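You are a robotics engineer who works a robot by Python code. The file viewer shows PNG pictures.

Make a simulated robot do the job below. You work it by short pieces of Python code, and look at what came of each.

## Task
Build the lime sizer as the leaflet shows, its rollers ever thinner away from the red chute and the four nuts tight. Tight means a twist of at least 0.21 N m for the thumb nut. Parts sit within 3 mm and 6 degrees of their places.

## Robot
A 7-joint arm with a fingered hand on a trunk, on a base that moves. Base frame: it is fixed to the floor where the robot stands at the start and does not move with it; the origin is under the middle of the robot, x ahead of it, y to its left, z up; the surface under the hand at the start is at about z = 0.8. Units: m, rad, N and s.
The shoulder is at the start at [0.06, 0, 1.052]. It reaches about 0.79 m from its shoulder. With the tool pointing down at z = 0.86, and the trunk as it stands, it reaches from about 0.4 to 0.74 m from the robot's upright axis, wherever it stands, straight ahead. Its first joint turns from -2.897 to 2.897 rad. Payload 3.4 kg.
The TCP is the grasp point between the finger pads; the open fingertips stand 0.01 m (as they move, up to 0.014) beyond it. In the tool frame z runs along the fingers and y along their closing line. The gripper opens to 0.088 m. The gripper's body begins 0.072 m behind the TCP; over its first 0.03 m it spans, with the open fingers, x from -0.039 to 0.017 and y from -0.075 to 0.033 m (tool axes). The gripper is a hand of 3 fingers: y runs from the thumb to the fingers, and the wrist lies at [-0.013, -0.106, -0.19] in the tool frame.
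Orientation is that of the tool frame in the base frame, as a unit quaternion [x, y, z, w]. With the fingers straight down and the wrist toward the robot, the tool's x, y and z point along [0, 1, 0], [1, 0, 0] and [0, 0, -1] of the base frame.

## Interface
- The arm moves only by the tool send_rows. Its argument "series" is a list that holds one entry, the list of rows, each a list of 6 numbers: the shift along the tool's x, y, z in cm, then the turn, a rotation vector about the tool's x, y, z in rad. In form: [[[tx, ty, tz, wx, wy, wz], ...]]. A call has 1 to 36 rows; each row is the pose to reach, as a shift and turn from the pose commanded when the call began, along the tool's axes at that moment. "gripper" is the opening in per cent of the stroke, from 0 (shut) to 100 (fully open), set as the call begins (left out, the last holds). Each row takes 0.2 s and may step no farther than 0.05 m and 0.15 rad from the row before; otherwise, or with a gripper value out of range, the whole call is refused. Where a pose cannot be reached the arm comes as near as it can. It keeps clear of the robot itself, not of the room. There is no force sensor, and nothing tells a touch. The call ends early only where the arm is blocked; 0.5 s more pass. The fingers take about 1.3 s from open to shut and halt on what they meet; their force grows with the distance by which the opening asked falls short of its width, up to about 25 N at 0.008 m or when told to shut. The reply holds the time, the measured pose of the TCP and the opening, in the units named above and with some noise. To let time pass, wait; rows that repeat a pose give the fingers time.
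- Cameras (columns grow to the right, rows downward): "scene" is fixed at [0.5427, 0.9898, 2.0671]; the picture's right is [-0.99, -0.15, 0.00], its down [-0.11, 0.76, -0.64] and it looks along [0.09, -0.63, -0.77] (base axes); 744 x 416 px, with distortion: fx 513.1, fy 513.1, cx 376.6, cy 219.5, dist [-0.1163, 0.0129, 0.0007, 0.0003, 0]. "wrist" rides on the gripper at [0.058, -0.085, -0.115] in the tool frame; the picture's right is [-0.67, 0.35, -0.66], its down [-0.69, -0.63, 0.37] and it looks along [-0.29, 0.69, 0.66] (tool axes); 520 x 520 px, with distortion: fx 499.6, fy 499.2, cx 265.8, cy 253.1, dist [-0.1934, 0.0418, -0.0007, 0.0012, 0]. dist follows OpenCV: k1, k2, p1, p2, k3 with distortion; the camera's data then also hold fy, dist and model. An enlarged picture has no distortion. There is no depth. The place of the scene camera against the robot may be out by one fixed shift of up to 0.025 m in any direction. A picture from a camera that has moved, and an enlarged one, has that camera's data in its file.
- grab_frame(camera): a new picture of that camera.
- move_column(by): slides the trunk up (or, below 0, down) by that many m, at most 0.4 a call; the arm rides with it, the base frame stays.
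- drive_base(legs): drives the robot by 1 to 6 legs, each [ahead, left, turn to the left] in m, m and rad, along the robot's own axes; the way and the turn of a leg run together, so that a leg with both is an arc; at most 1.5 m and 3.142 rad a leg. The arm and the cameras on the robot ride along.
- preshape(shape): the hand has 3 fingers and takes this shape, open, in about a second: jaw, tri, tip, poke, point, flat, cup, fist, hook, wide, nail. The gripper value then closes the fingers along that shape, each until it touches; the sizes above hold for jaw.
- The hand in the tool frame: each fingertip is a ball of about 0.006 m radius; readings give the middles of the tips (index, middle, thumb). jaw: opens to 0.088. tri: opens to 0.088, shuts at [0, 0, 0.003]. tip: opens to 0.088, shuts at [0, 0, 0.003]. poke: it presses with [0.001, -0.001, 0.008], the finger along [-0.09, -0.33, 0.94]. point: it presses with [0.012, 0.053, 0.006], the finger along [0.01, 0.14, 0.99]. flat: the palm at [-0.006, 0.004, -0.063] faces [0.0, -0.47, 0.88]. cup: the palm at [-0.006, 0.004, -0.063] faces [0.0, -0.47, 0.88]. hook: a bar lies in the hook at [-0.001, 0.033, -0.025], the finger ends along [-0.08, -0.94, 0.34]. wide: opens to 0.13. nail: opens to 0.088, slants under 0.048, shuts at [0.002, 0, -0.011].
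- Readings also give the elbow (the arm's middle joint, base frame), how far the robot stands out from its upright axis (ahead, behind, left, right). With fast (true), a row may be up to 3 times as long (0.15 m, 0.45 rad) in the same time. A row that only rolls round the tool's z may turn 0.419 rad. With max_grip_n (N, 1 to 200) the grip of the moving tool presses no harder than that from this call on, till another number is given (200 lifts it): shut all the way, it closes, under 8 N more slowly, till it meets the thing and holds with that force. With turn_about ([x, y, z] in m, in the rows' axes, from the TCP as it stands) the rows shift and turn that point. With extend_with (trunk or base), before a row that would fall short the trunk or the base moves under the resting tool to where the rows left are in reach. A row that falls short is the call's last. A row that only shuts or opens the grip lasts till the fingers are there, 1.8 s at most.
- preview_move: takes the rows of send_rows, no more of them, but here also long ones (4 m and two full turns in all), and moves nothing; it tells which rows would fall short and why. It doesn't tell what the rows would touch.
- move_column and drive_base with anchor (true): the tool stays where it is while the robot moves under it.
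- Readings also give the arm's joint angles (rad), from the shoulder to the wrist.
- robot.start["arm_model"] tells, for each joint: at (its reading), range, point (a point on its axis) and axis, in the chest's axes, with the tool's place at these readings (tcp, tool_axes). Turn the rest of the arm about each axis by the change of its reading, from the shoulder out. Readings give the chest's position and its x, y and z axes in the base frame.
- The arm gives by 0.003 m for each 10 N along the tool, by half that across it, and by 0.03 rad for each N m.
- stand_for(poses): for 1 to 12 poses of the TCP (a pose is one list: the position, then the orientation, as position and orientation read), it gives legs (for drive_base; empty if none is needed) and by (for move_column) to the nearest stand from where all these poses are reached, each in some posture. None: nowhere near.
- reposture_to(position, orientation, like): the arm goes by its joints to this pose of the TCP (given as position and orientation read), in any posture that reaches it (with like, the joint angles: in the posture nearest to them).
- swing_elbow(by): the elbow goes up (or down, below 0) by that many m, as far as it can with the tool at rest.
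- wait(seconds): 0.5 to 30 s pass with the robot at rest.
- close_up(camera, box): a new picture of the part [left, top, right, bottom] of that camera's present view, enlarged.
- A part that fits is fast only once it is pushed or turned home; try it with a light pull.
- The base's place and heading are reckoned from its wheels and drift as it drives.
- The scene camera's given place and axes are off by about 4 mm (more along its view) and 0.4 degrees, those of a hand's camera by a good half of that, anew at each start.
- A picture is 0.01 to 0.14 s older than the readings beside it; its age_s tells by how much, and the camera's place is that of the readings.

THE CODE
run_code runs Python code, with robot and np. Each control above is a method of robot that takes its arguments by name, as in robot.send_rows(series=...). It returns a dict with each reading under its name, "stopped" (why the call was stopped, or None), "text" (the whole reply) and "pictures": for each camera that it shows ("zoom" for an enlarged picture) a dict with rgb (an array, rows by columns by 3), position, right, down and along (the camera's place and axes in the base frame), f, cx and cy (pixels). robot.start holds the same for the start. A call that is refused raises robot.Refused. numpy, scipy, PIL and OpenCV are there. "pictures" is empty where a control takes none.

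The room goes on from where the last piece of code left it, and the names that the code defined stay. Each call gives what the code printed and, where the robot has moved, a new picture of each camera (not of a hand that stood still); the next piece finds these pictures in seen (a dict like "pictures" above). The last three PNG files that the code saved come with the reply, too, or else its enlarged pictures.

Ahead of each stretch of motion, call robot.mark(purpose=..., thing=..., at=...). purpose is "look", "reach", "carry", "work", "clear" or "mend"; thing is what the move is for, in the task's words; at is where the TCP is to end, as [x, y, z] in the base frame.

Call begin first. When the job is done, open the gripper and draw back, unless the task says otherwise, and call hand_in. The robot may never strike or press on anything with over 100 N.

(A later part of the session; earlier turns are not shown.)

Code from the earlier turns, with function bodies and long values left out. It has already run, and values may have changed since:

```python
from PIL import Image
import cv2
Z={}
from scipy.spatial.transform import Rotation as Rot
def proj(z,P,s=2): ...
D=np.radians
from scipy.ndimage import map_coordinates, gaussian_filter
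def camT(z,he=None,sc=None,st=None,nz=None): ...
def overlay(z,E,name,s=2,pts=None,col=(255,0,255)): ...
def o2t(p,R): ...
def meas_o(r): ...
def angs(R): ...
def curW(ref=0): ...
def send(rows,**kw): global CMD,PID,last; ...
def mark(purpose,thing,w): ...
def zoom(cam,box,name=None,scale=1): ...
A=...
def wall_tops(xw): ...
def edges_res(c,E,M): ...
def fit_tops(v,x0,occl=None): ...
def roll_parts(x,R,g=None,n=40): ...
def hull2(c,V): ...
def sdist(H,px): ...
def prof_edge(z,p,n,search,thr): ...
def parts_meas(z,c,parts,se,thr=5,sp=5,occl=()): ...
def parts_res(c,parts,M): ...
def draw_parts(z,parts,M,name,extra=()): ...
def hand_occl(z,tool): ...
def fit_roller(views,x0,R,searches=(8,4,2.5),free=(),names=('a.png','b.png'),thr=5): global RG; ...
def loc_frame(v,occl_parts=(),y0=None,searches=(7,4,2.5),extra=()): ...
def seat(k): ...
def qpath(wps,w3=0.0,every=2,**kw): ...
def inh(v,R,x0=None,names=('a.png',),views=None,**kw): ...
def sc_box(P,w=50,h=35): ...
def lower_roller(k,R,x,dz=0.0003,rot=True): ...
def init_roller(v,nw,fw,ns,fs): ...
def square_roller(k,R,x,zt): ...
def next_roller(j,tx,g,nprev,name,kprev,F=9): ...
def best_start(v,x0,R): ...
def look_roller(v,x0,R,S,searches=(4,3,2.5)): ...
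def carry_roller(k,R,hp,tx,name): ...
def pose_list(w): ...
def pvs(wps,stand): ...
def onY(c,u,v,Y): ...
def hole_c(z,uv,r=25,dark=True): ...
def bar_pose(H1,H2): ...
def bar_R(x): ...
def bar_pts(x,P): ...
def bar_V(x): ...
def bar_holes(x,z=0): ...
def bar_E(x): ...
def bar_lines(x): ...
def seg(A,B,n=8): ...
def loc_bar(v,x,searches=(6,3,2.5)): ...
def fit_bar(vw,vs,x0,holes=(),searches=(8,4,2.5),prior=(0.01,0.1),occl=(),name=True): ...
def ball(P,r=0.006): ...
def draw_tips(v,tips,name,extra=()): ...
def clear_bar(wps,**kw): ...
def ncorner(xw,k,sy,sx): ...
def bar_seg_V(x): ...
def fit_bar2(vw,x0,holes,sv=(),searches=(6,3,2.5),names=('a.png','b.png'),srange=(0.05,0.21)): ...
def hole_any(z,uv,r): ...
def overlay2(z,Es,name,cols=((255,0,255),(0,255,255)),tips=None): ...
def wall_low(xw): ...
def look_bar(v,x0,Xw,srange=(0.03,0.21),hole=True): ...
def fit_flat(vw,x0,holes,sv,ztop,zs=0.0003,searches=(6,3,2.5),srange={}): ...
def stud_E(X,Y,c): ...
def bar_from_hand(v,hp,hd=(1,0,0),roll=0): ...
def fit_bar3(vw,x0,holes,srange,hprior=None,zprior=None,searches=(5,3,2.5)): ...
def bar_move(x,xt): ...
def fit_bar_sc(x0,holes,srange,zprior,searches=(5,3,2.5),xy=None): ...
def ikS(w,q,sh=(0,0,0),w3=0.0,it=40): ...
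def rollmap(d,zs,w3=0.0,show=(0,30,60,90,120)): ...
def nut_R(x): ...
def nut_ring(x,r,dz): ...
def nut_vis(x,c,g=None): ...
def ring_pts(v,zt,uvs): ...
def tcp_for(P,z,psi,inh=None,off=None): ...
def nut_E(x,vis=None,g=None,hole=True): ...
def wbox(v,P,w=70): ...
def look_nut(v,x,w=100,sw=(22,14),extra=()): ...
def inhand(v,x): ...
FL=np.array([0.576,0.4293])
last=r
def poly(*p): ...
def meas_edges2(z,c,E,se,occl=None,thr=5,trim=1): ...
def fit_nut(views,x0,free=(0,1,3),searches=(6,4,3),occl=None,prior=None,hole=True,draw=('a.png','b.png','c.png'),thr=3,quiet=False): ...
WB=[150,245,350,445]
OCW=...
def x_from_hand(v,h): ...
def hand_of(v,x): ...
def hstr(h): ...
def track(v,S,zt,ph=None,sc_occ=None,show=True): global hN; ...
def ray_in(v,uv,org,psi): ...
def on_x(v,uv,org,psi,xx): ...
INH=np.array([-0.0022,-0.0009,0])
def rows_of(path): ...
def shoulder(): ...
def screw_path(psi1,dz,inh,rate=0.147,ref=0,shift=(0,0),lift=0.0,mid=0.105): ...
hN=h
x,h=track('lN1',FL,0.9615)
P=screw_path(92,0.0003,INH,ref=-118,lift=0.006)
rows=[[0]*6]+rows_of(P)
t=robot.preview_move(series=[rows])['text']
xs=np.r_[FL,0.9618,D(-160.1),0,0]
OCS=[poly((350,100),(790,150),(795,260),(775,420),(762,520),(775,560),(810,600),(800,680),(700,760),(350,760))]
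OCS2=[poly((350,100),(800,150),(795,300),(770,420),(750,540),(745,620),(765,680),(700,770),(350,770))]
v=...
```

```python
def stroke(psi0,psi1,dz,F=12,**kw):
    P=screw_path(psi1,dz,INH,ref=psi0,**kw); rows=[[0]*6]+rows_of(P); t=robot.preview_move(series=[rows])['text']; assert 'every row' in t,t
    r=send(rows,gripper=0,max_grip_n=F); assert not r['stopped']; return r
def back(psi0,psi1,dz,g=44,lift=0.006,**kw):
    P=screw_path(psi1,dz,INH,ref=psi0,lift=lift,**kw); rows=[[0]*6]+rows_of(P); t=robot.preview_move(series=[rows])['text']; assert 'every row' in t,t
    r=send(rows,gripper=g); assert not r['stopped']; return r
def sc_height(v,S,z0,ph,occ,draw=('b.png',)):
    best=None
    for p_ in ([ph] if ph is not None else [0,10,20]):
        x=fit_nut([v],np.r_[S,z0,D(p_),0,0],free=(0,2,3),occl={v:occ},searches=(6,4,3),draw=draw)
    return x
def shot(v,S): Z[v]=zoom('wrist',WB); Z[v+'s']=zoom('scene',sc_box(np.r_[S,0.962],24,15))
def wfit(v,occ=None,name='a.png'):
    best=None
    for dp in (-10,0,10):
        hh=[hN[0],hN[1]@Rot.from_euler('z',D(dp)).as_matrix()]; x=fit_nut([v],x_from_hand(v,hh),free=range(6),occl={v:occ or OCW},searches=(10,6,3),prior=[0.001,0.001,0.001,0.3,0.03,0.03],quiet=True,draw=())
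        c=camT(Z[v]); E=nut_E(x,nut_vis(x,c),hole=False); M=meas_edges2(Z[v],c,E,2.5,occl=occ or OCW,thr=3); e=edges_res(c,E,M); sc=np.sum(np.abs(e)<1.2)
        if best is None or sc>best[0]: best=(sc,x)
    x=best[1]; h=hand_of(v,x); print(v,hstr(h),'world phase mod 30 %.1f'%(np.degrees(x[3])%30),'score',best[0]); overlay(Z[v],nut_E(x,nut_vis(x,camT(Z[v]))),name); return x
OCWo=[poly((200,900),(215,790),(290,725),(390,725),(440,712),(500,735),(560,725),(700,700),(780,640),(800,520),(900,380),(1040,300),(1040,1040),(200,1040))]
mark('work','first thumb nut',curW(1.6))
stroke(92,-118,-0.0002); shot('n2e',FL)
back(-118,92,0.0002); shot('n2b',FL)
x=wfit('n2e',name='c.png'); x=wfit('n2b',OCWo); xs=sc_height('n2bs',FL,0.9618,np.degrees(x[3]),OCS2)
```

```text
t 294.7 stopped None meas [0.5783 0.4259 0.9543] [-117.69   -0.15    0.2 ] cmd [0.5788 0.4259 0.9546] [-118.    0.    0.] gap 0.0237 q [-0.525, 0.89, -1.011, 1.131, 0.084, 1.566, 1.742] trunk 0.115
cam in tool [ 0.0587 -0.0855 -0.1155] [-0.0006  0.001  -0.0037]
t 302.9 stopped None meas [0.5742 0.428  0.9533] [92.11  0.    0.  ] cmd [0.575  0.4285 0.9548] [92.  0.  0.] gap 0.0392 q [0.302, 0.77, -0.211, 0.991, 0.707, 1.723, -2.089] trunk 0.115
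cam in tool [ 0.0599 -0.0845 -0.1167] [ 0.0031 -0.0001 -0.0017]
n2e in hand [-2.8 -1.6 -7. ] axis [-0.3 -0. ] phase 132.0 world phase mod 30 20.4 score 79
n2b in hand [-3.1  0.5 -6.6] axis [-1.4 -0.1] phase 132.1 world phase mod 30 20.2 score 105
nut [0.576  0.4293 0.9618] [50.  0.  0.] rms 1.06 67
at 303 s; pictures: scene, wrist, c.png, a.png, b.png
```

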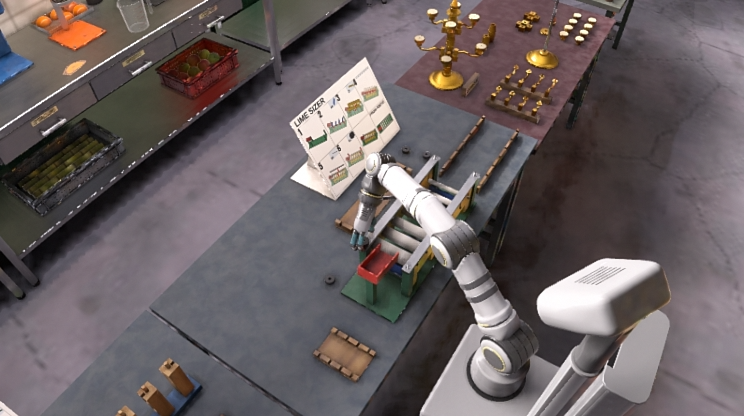

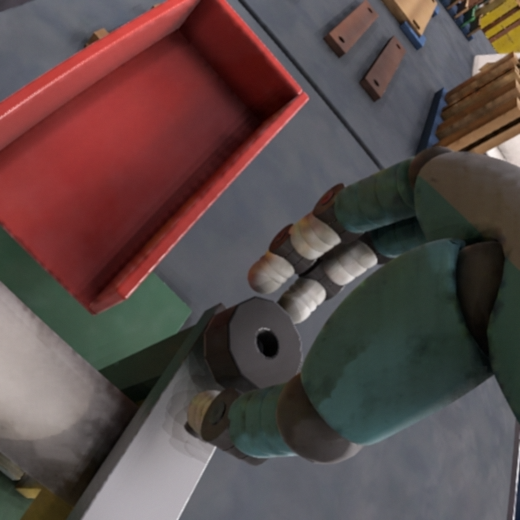

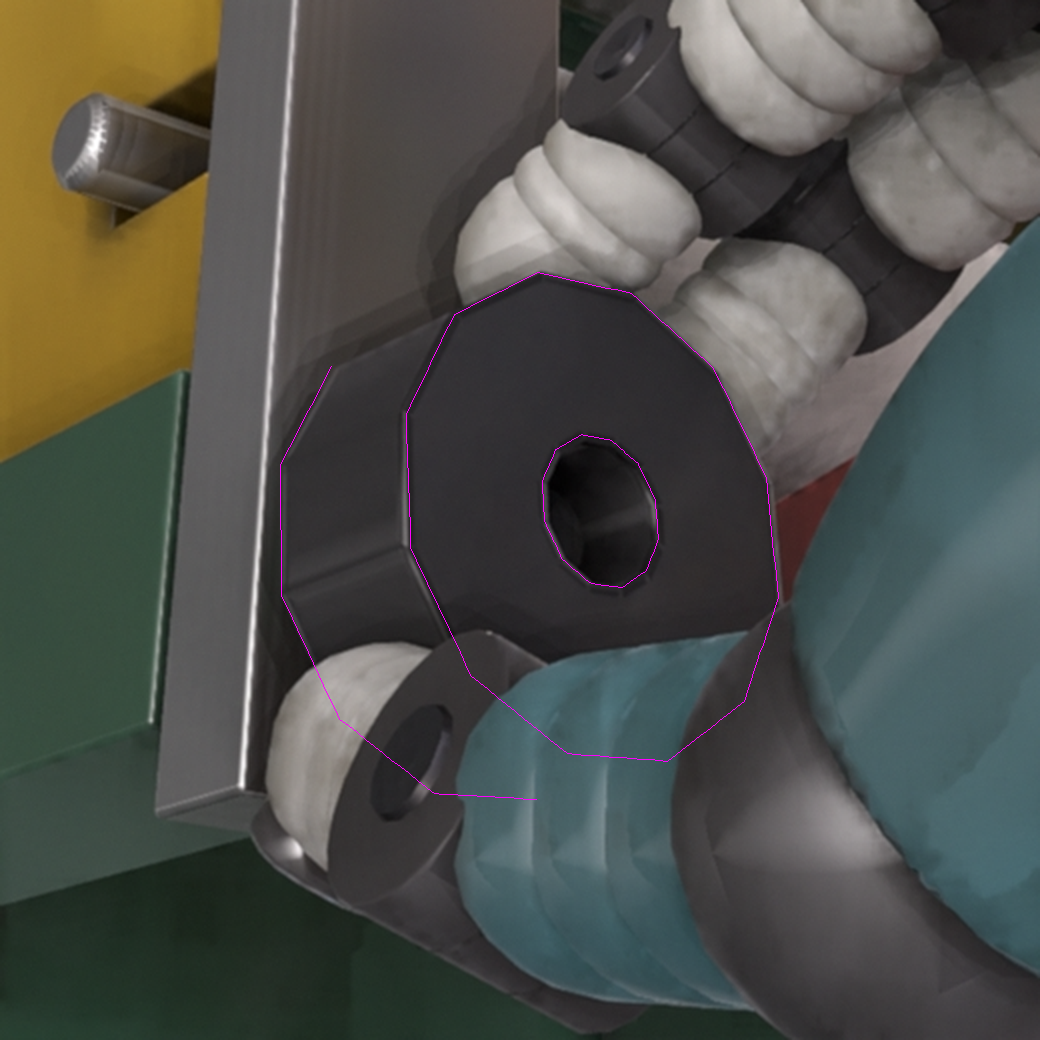

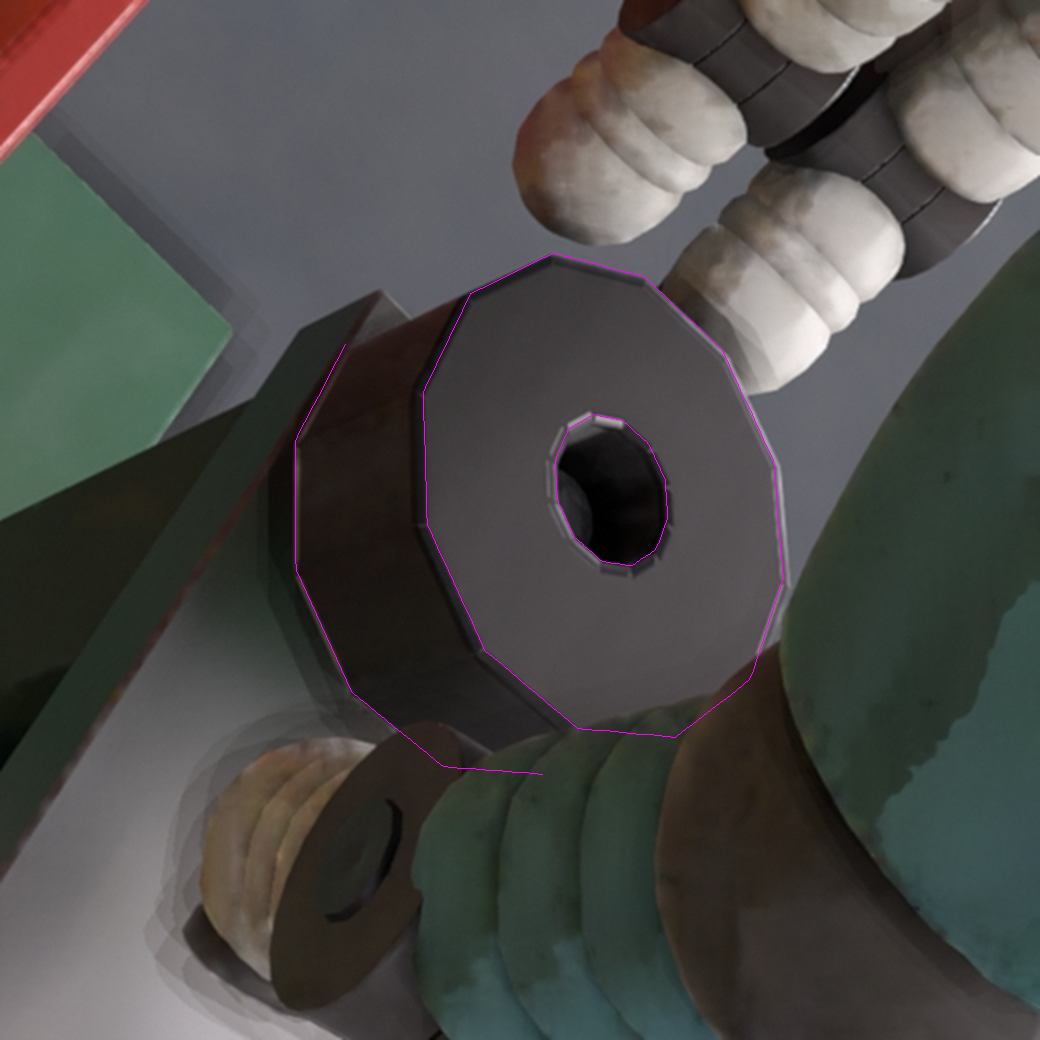

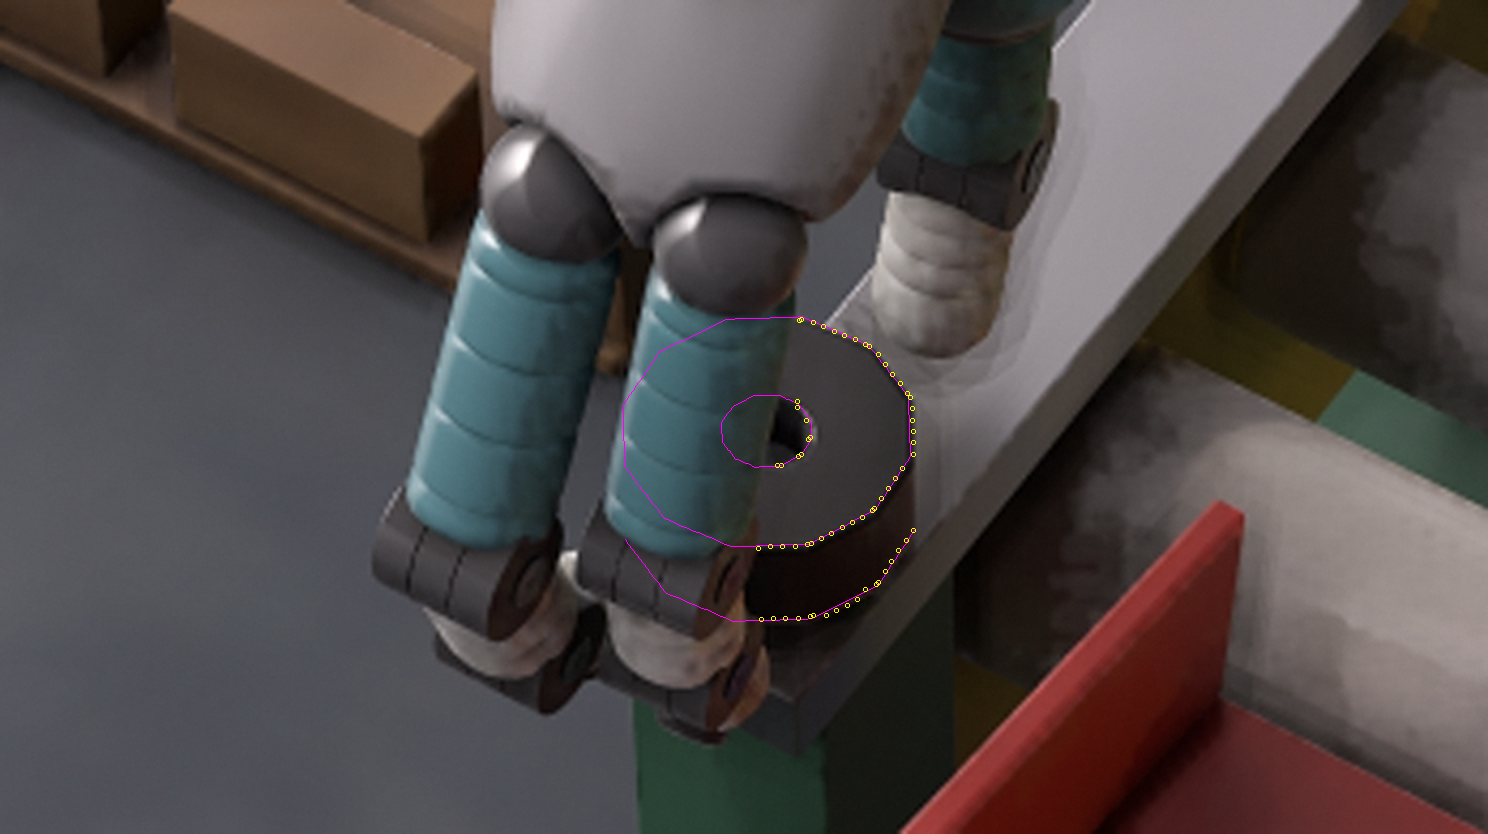

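```python
hN=hand_of('n2e',wfit('n2e')); hN[0]=np.array([-0.0026,-0.001,-0.0067])
zt=0.9618
for k in (3,4):
    stroke(92,-118,-0.0007,shift=(0.0003,0.0006) if k==3 else (0,0)); shot(f'n{k}e',FL)
    x=wfit(f'n{k}e',name='c.png'); ph=np.degrees(np.arctan2(*hand_of(f'n{k}e',x)[1][1::-1,0]))
    if abs(ph-132)>3: print('lagging'); break
    back(-118,92,0.0); shot(f'n{k}b',FL)
    x=wfit(f'n{k}b',OCWo); xs=sc_height(f'n{k}bs',FL,zt-0.0007,np.degrees(x[3]),OCS2)
    if zt-xs[2]<0.0004: print('little advance'); break
    zt=xs[2]
```

```text
n2e in hand [-2.8 -1.6 -7. ] axis [-0.3 -0. ] phase 132.0 world phase mod 30 20.4 score 79
t 310.5 stopped None meas [0.58   0.4277 0.9524] [-118.05    0.05    0.1 ] cmd [0.5791 0.4265 0.9541] [-118.    0.    0.] gap 0.0235 q [-0.531, 0.908, -1.035, 1.124, 0.11, 1.574, 1.737] trunk 0.115
cam in tool [ 0.0572 -0.0841 -0.1152] [-0.      0.002  -0.0025]
n3e in hand [-2.5 -1.4 -7.6] axis [-0.9  0.1] phase 132.6 world phase mod 30 19.4 score 58
t 317.9 stopped None meas [0.5749 0.4275 0.9546] [91.64 -0.07  0.25] cmd [0.5753 0.4291 0.9541] [92.  0.  0.] gap 0.039 q [0.316, 0.773, -0.185, 0.983, 0.695, 1.721, -2.073] trunk 0.115
cam in tool [ 0.0581 -0.0838 -0.1142] [ 0.0052 -0.0018 -0.0021]
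n3b in hand [-2.  -0.1 -5.6] axis [-1.2  0. ] phase 133.2 world phase mod 30 18.8 score 97
nut [0.5759 0.4293 0.9611] [47.5  0.   0. ] rms 1.14 67
t 325.3 stopped None meas [0.5779 0.4274 0.9526] [-118.05   -0.1    -0.2 ] cmd [0.5791 0.4265 0.9534] [-118.    0.    0.] gap 0.0227 q [-0.545, 0.922, -1.066, 1.127, 0.134, 1.574, 1.721] trunk 0.115
cam in tool [ 0.058  -0.0858 -0.1151] [ 0.0041 -0.0008 -0.0014]
n4e in hand [-1.9 -1.6 -7.2] axis [-1.4 -0.4] phase 131.7 world phase mod 30 20.4 score 63
t 332.8 stopped None meas [0.575  0.4286 0.9518] [92.    0.02  0.11] cmd [0.5753 0.4291 0.9534] [92.  0.  0.] gap 0.0382 q [0.305, 0.771, -0.202, 0.991, 0.703, 1.717, -2.084] trunk 0.115
cam in tool [ 0.0593 -0.0849 -0.1161] [0.0028 0.0001 0.0002]
n4b in hand [-2.2 -0.6 -6.9] axis [-1.2 -0.1] phase 132.1 world phase mod 30 20.0 score 100
nut [0.576  0.4293 0.9602] [50.6  0.   0. ] rms 1.12 69
at 333 s; pictures: scene, wrist, c.png, a.png, b.png
```

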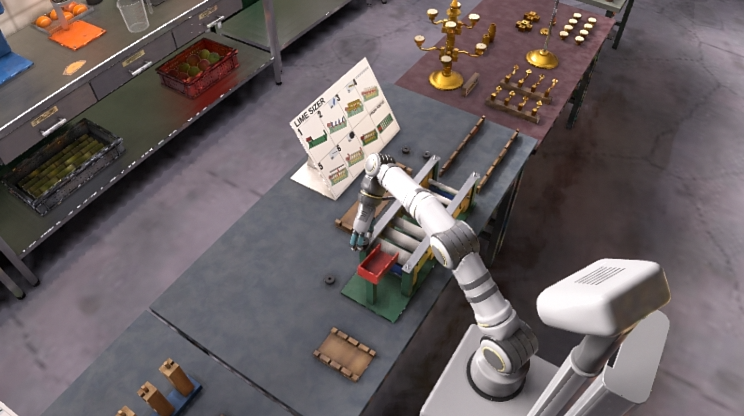

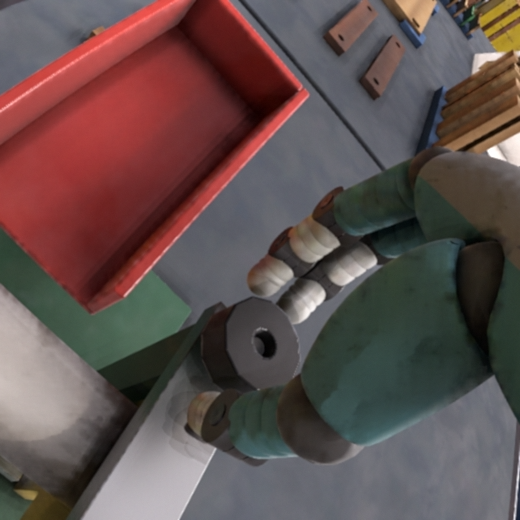

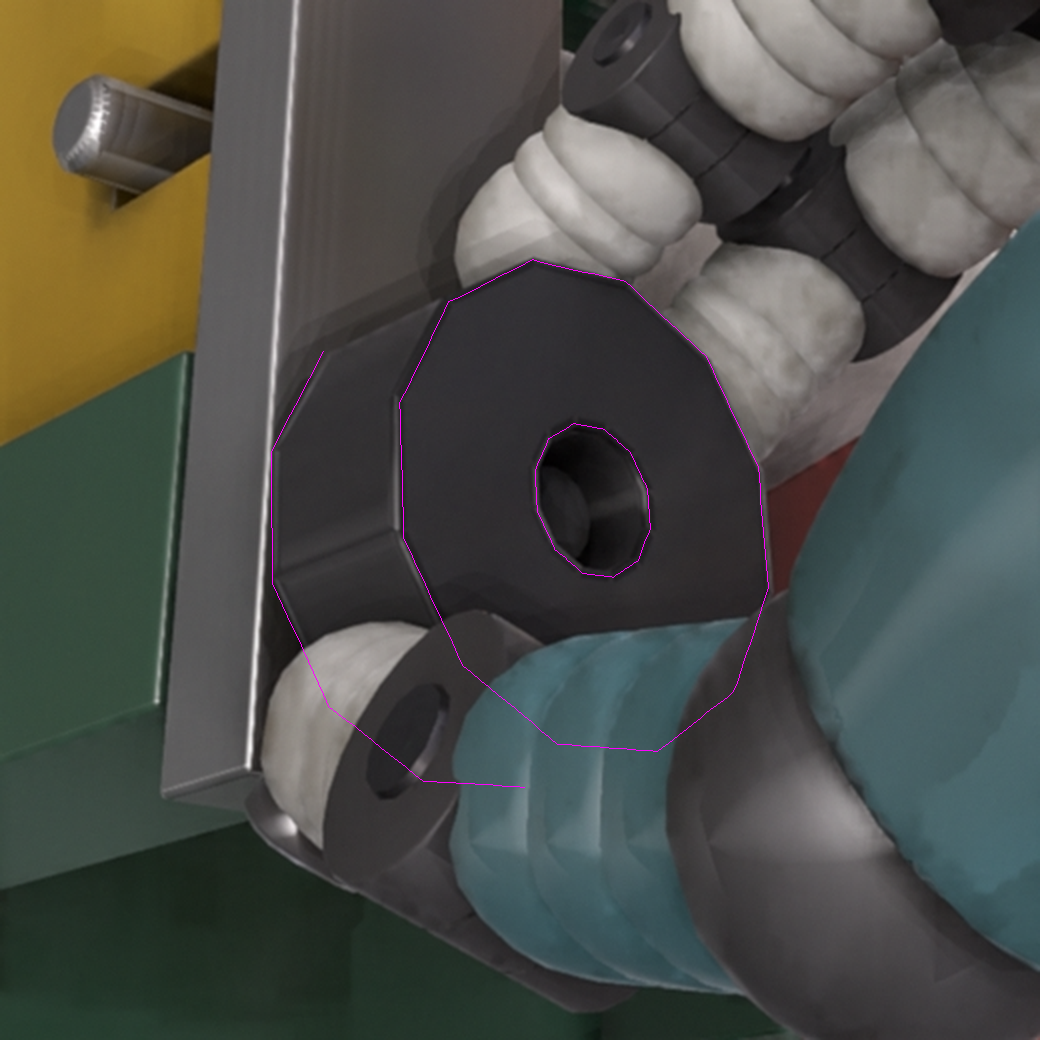

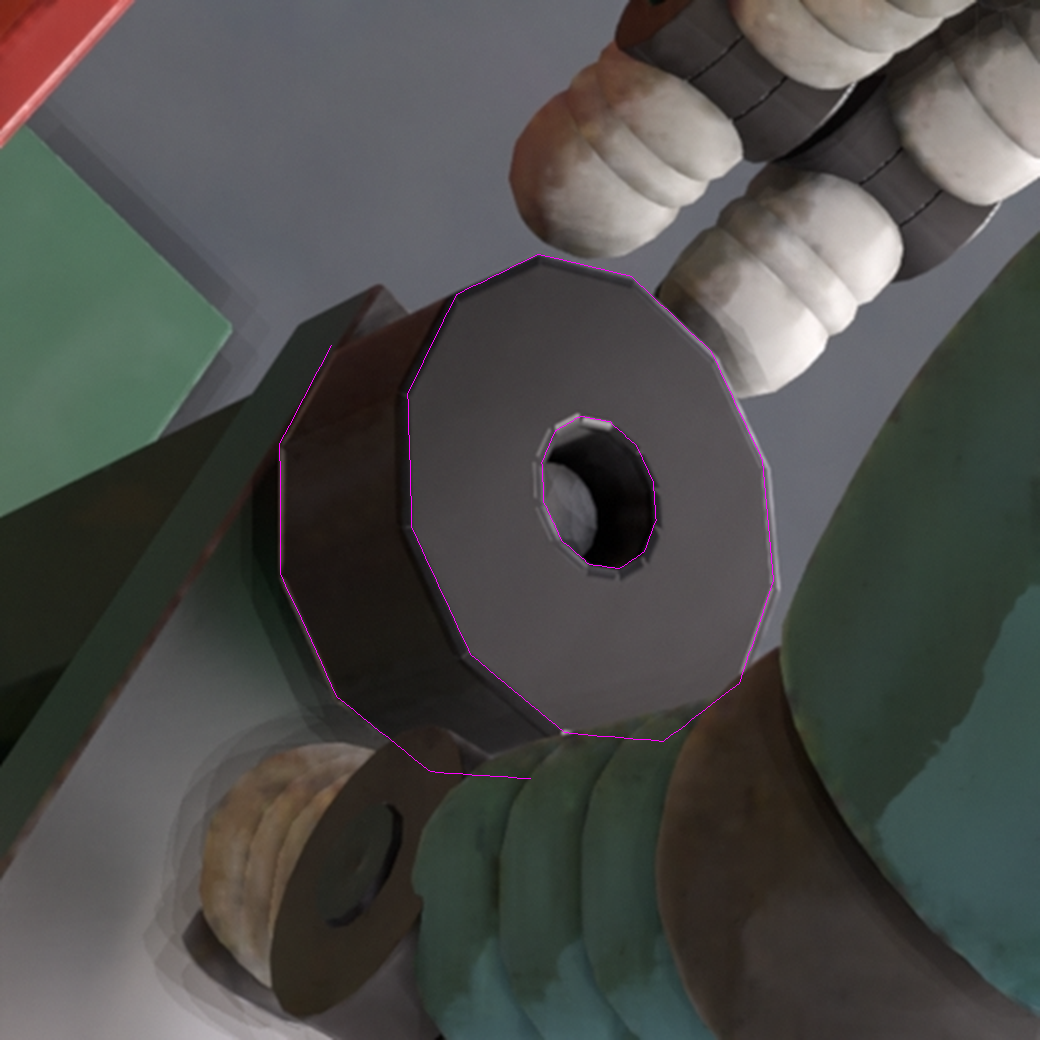

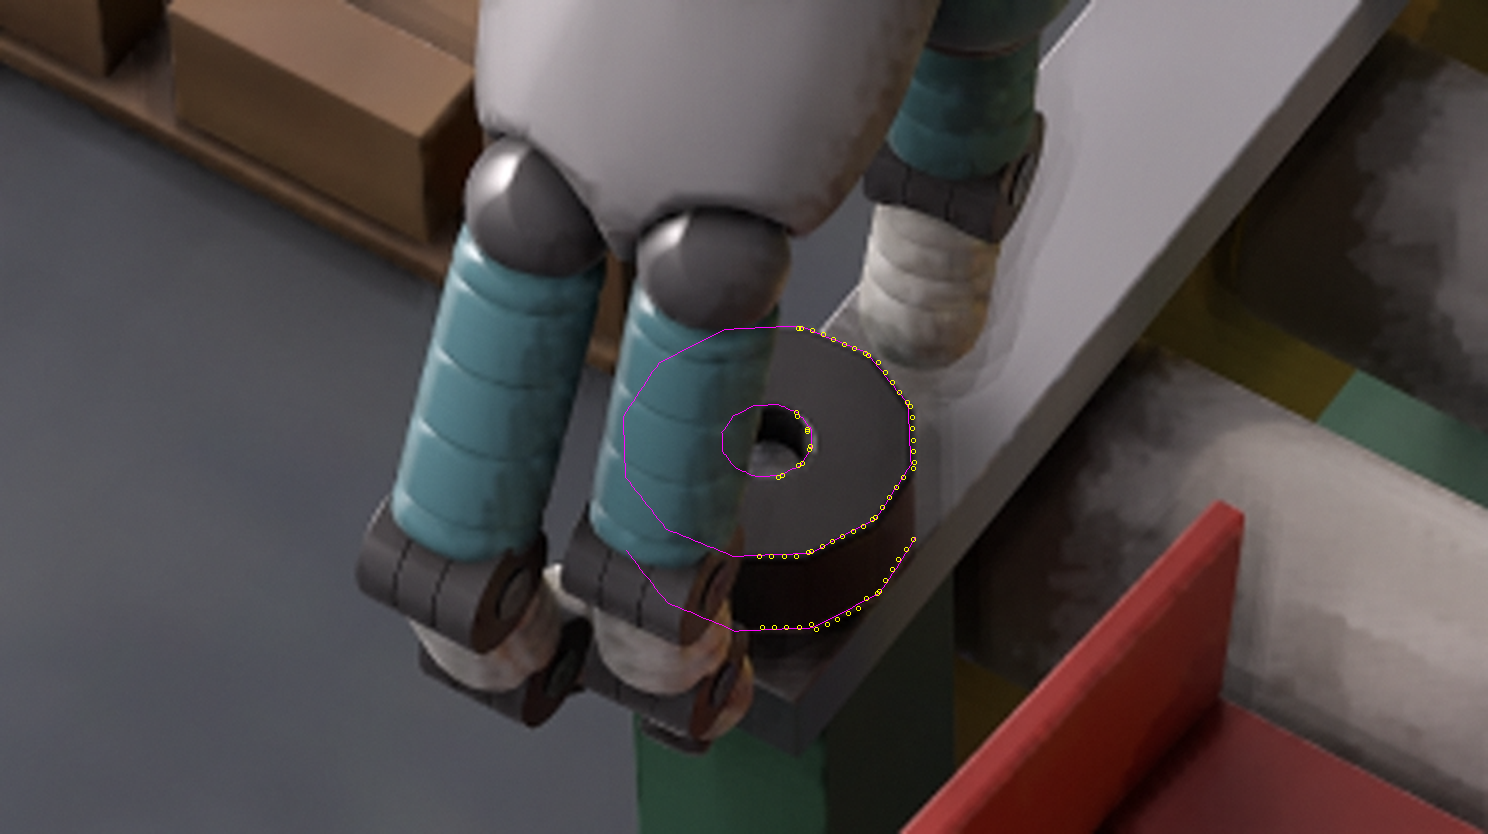

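```python
def turn(psi0,psi1,dz,F=None,first=False,**kw):
    P=screw_path(psi1,dz,INH,ref=psi0,**kw); rows=([[0]*6] if first else [])+rows_of(P); t=robot.preview_move(series=[rows])['text']; assert 'every row' in t,t
    a={}
    if first: a['gripper']=0
    if F is not None: a['max_grip_n']=F
    r=send(rows,**a); assert not r['stopped']; print(r['fingertips']); return r
def phase(v,name='a.png',occ=None):
    x=wfit(v,occ,name=name); return np.degrees(np.arctan2(*hand_of(v,x)[1][1::-1,0])),x
def lagof(ph,ph0): return (ph0-ph+12)%30-12
turn(92,-13,-0.00035,F=12,first=True); shot('n5m',FL); ph,x=phase('n5m','c.png'); print('lag',lagof(ph,132))
if abs(lagof(ph,132))<2.5:
    turn(-13,-118,-0.00035); shot('n5e',FL); ph,x=phase('n5e'); print('lag',lagof(ph,132))
```

```text
t 337.3 stopped None meas [0.5789 0.4296 0.9527] [-13.12  -0.1    0.21] cmd [0.5789 0.4302 0.9531] [-13.   0.   0.] gap 0.0216 q [-0.321, 0.183, -0.614, 1.895, 0.267, 0.459, -0.215] trunk 0.115
[[0.0054, 0.0161, 0.0031], [-0.0097, 0.0167, 0.0028], [0.0009, -0.0191, 0.0015]]
cam in tool [ 0.0599 -0.0874 -0.1149] [ 0.0025  0.0009 -0.0026]
n5m in hand [-3.3 -0.3 -5.5] axis [-0.2 -0.3] phase 132.9 world phase mod 30 4.2 score 86
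lag -0.8710354169301695
t 340.8 stopped None meas [0.5793 0.4257 0.951 ] [-117.95   -0.1    -0.21] cmd [0.5791 0.4265 0.9527] [-118.    0.    0.] gap 0.021 q [-0.557, 0.939, -1.101, 1.131, 0.164, 1.574, 1.702] trunk 0.115
[[0.0054, 0.0161, 0.0031], [-0.0097, 0.0167, 0.0028], [0.0, -0.0189, 0.0035]]
cam in tool [ 0.0562 -0.0862 -0.1163] [ 0.0045 -0.0013 -0.0039]
n5e in hand [-2.4 -1.4 -6.9] axis [-1.1 -0.3] phase 132.2 world phase mod 30 20.2 score 63
lag -0.18355321881591635
at 341 s; pictures: scene, wrist, c.png, a.png
```

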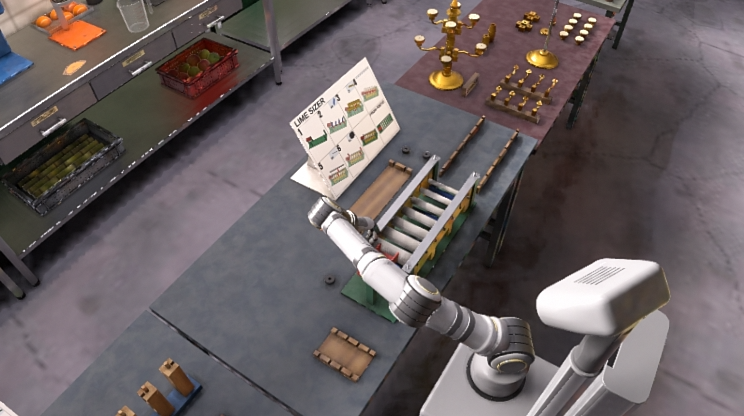

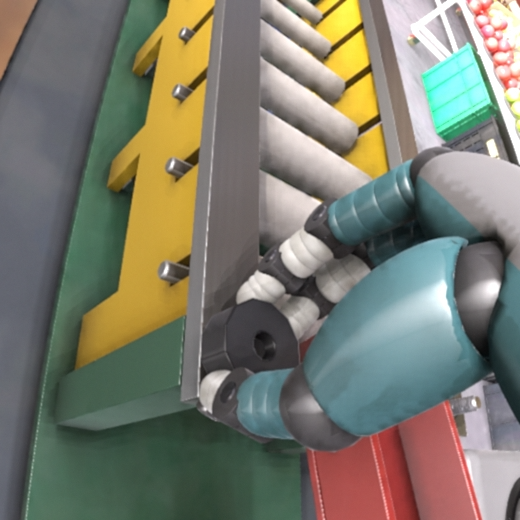

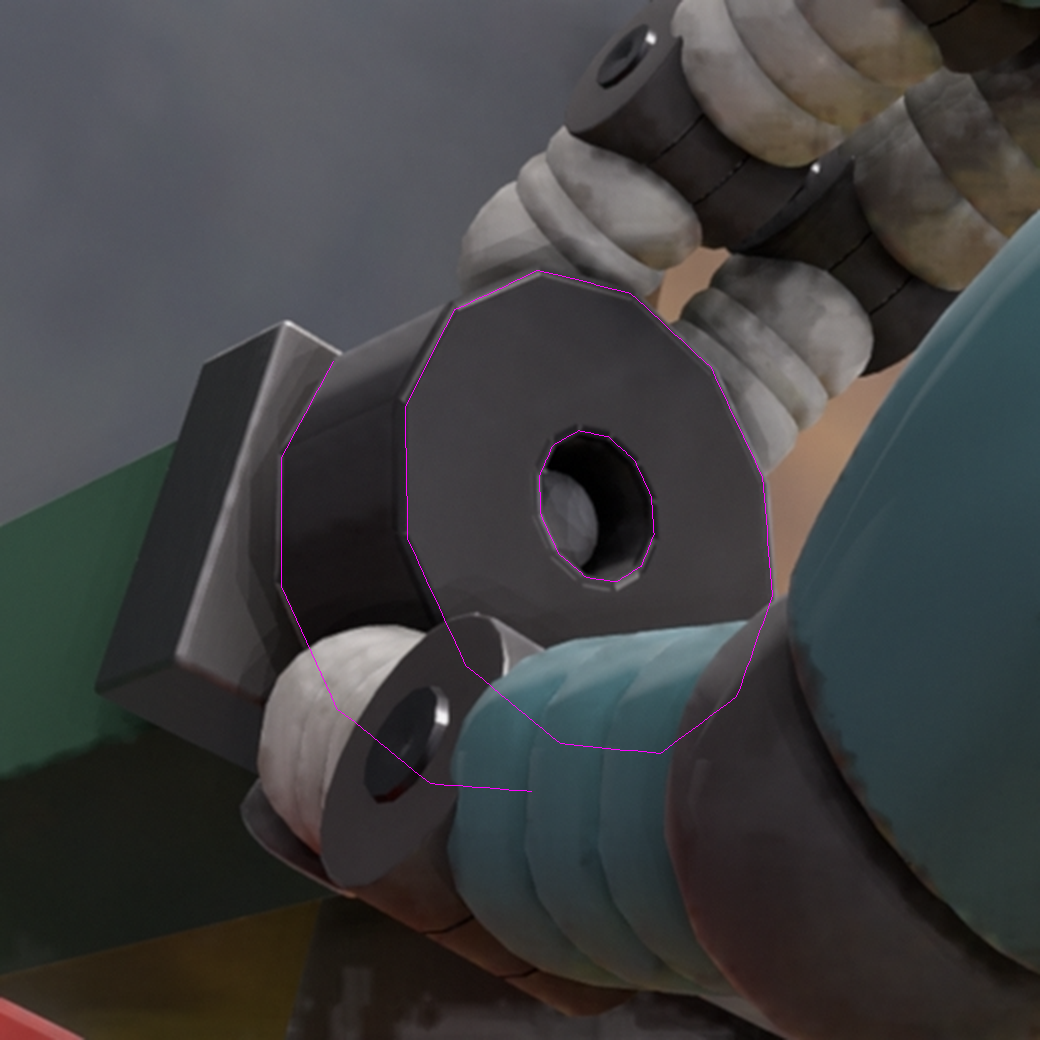

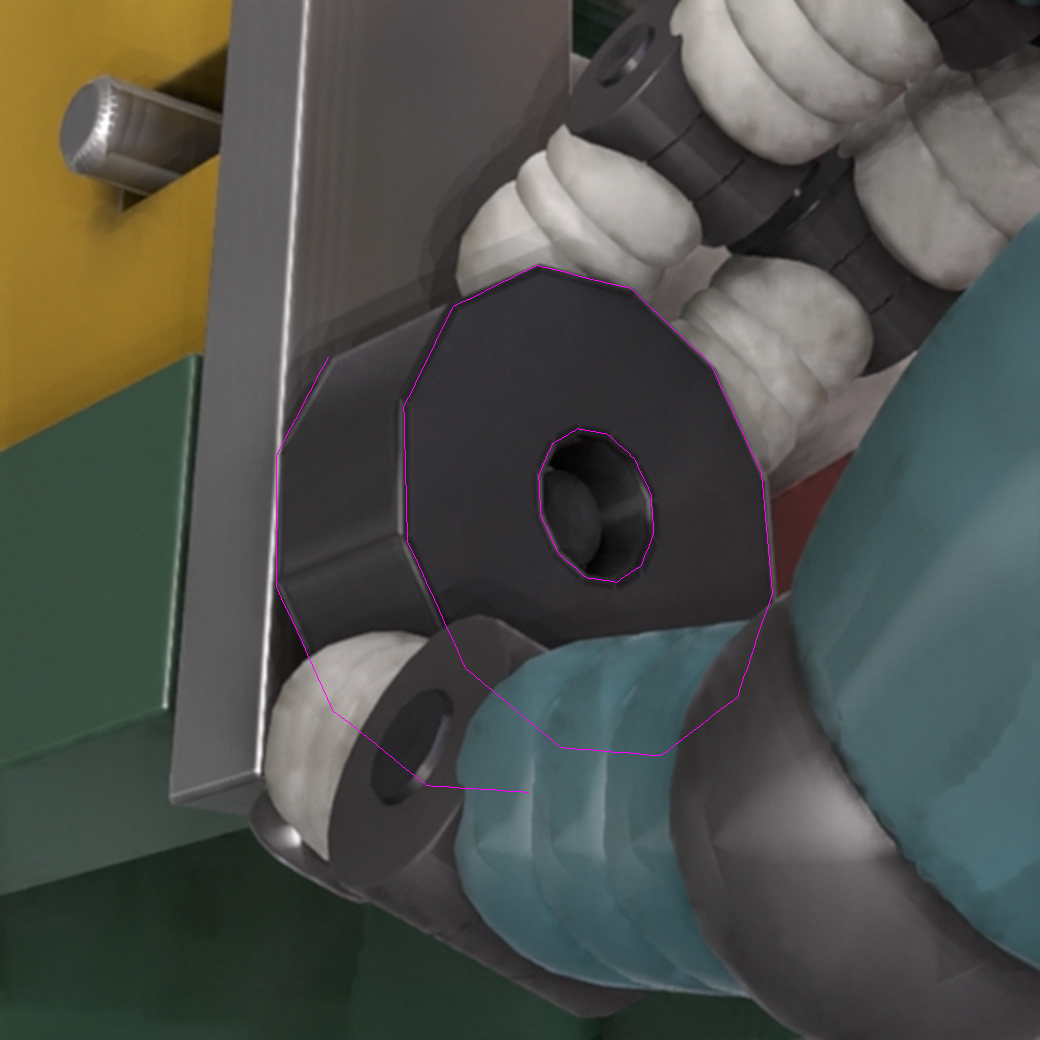

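```python
print(last['elbow'])
back(-118,92,0.0002); shot('n5b',FL)
x=wfit('n5b',OCWo); xs=sc_height('n5bs',FL,0.9595,np.degrees(x[3]),OCS2)
if 0.9602-xs[2]>0.0004:
    turn(92,-13,-0.00035,F=12,first=True); shot('n6m',FL); ph,x=phase('n6m','c.png'); print('lag',lagof(ph,132))
    if abs(lagof(ph,132))<2.5:
        turn(-13,-118,-0.00035); shot('n6e',FL); ph,x=phase('n6e'); print('lag',lagof(ph,132))
```

```text
[0.5471, 0.4185, 1.1431]
t 348.4 stopped None meas [0.5757 0.427  0.9524] [91.86  0.16  0.2 ] cmd [0.5753 0.4291 0.9529] [92.  0.  0.] gap 0.0384 q [0.298, 0.77, -0.215, 0.997, 0.709, 1.714, -2.087] trunk 0.115
cam in tool [ 0.0607 -0.0836 -0.1144] [ 0.0004  0.0001 -0.0037]
n5b in hand [-2.3 -0.4 -6. ] axis [-1.  -0.3] phase 132.4 world phase mod 30 19.6 score 93
nut [0.576  0.4293 0.9594] [49.  0.  0.] rms 1.13 70
t 353.3 stopped None meas [0.5797 0.4332 0.9525] [-12.71   0.     0.26] cmd [0.5789 0.4302 0.9526] [-13.   0.   0.] gap 0.0212 q [-0.326, 0.185, -0.616, 1.892, 0.276, 0.464, -0.225] trunk 0.115
[[0.005, 0.0147, 0.0027], [-0.0083, 0.0173, 0.003], [-0.0007, -0.019, 0.0022]]
cam in tool [ 0.0589 -0.0874 -0.1148] [ 0.002   0.0002 -0.0002]
n6m in hand [ -1.3  -5.8 -11.9] axis [-4.9  1.9] phase 140.2 world phase mod 30 27.1 score 54
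lag -8.151724970242185
at 353 s; pictures: scene, wrist, a.png, b.png, c.png
```

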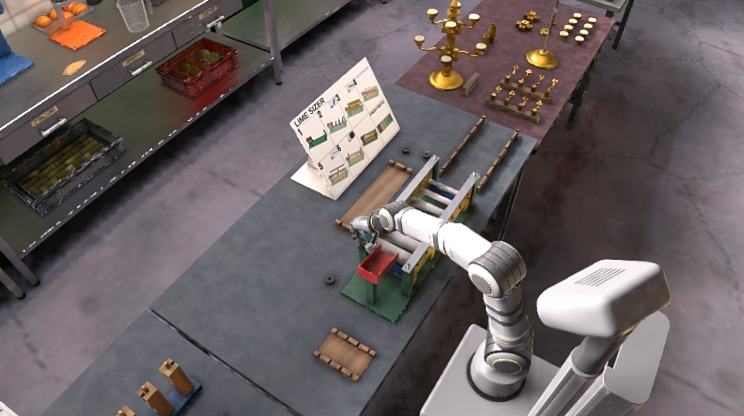

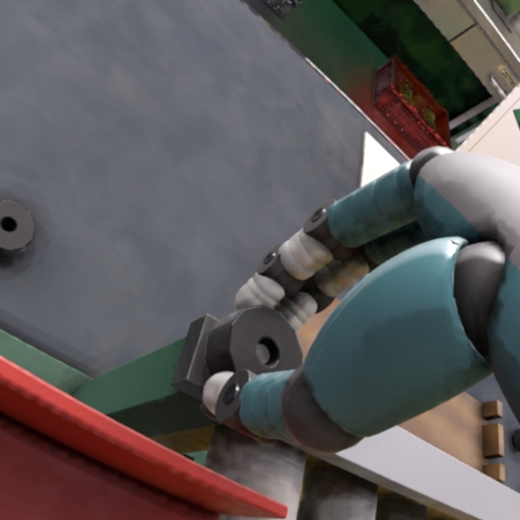

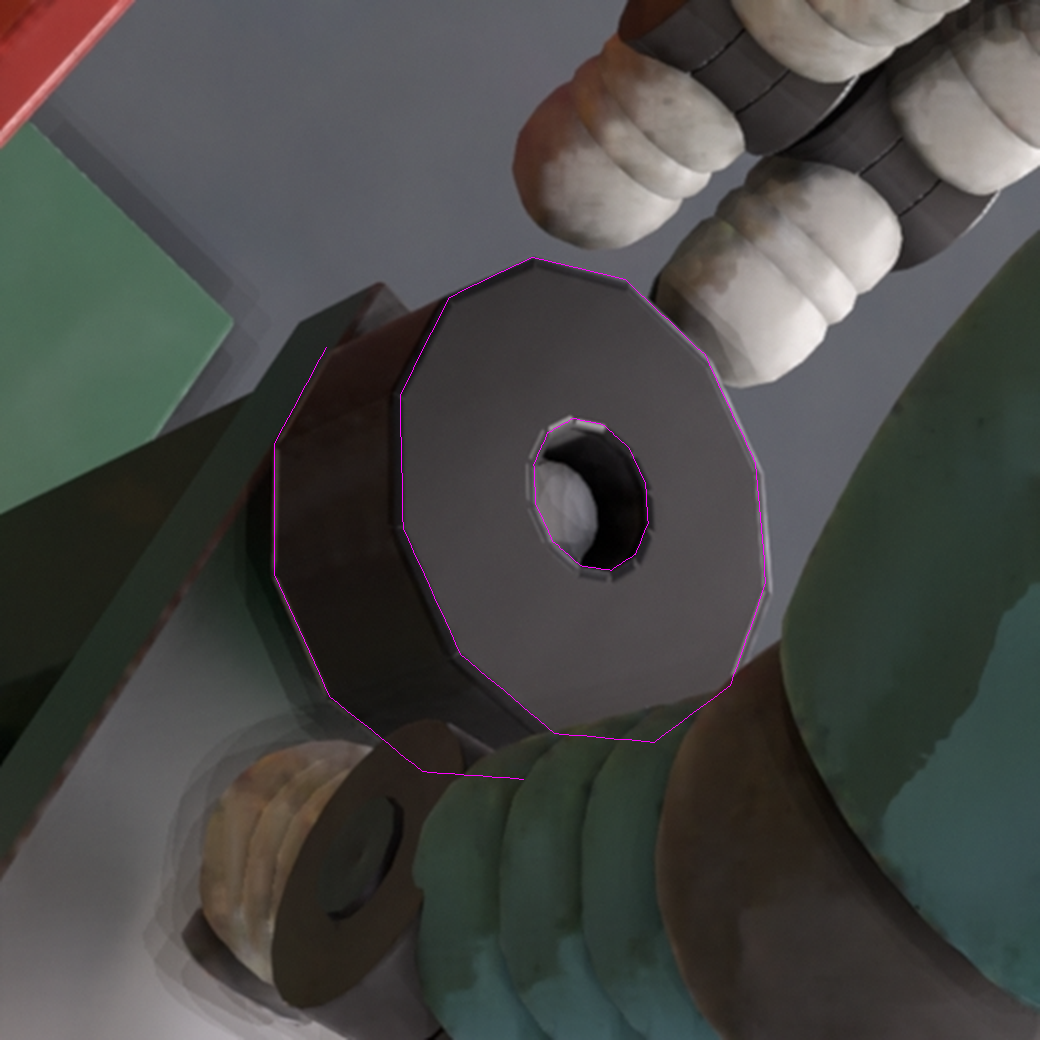

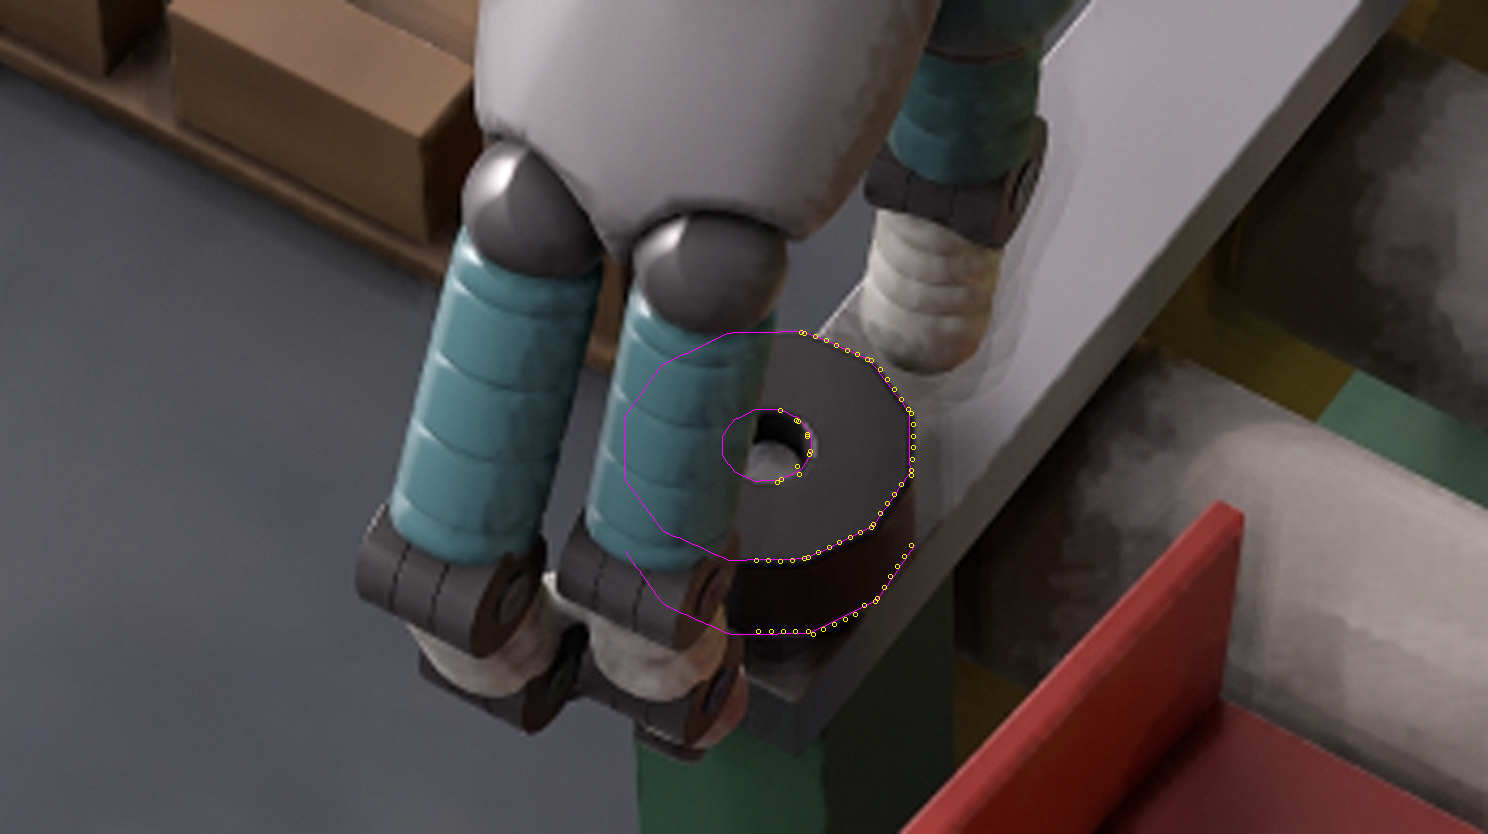

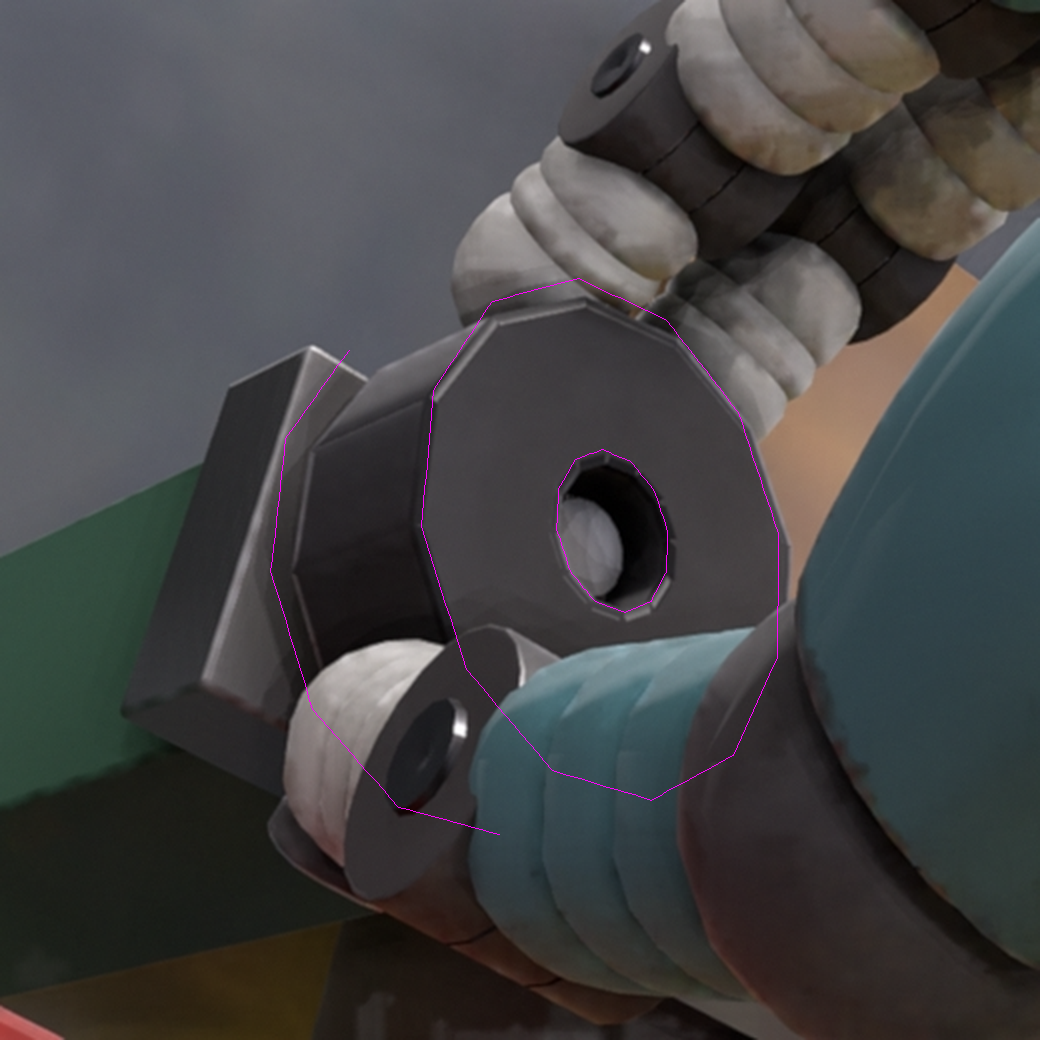

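```python
from scipy.ndimage import gaussian_filter
def wfit(v,occ=None,name='a.png',quiet=False):
    z=Z[v]; c=camT(z); occ=occ or OCW; im=gaussian_filter(np.sqrt(z['rgb'].astype(float).mean(2)+5),1.2); gy,gx=np.gradient(im); G=np.minimum(np.hypot(gx,gy),0.12)
    x0=x_from_hand(v,hN); x0[4:]=0; best=None; sh=np.array([(a,b) for a in range(-24,25,2) for b in range(-24,25,2)],float)
    msk=np.ones(G.shape,np.uint8)
    for oc in occ: cv2.fillPoly(msk,[np.round(oc).astype(np.int32)],0)
    for dp in np.arange(-15,15,2.5):
        x=x0+np.r_[0,0,0,D(dp),0,0]; E=nut_E(x,nut_vis(x,c)); pts=np.concatenate([proj(c,np.linspace(a,b,10 if np.linalg.norm(a-b)>0.005 else 4),1) for a,b in E]); pts=pts[map_coordinates(msk,pts[:,::-1].T,order=0)>0]
        Q=pts[None]+sh[:,None]; s=map_coordinates(G,Q[...,::-1].reshape(-1,2).T,order=1).reshape(len(sh),-1).mean(1); i=int(np.argmax(s))
        if best is None or s[i]>best[0]: best=(s[i],x,sh[i])
    x=best[1].copy(); dep=(x[:3]-c['position'])@c['along']; x[:3]+=(best[2][0]*c['right']+best[2][1]*c['down'])*dep/c['f']
    x=fit_nut([v],x,free=(0,1,2,3),occl={v:occ},searches=(4,3,3),prior=[0.0002,0.0002,0.0002,0.3,0.03,0.03],quiet=True,draw=(name,))
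    h=hand_of(v,x)
    if not quiet: print(v,hstr(h),'world phase mod 30 %.1f'%(np.degrees(x[3])%30),'score %.3f'%best[0])
    return x
for v in ('n5m','n6m'): wfit(v,name='a.png' if v=='n6m' else 'b.png')
def avg_pose(n=8):
    A=[]
    for i in range(n):
        r=robot.grab_frame(camera='wrist'); p,R=o2t(*meas_o(r)); A.append(np.r_[p,np.degrees(angs(R))])
    return np.array(A)
A=avg_pose(4); print(A)
Z['n6f']=zoom('wrist',[0,0,520,520])
Image.fromarray(Z['n6ms']['rgb']).resize((1488,834),Image.LANCZOS).save('c.png')
```

```text
n5m in hand [-3.  -1.1 -6.3] axis [0.1 0.2] phase 135.3 world phase mod 30 1.8 score 0.116
n6m in hand [-5.1 -1.6 -6.2] axis [0.3 0.1] phase 142.3 world phase mod 30 25.1 score 0.115
Traceback (most recent call last):
  File "code194", line 22, in <module>
    A=avg_pose(4); print(A)
  File "code194", line 20, in avg_pose
    r=robot.grab_frame(camera='wrist'); p,R=o2t(*meas_o(r)); A.append(np.r_[p,np.degrees(angs(R))])
                                                 ~~~~~~^^^
  File "code15", line 17, in meas_o
    def meas_o(r): return np.array(r['position']),Rot.from_quat(r['orientation']).as_matrix()
                                   ~^^^^^^^^^^^^
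KeyError: 'position'
at 353 s; pictures: b.png, a.png
```

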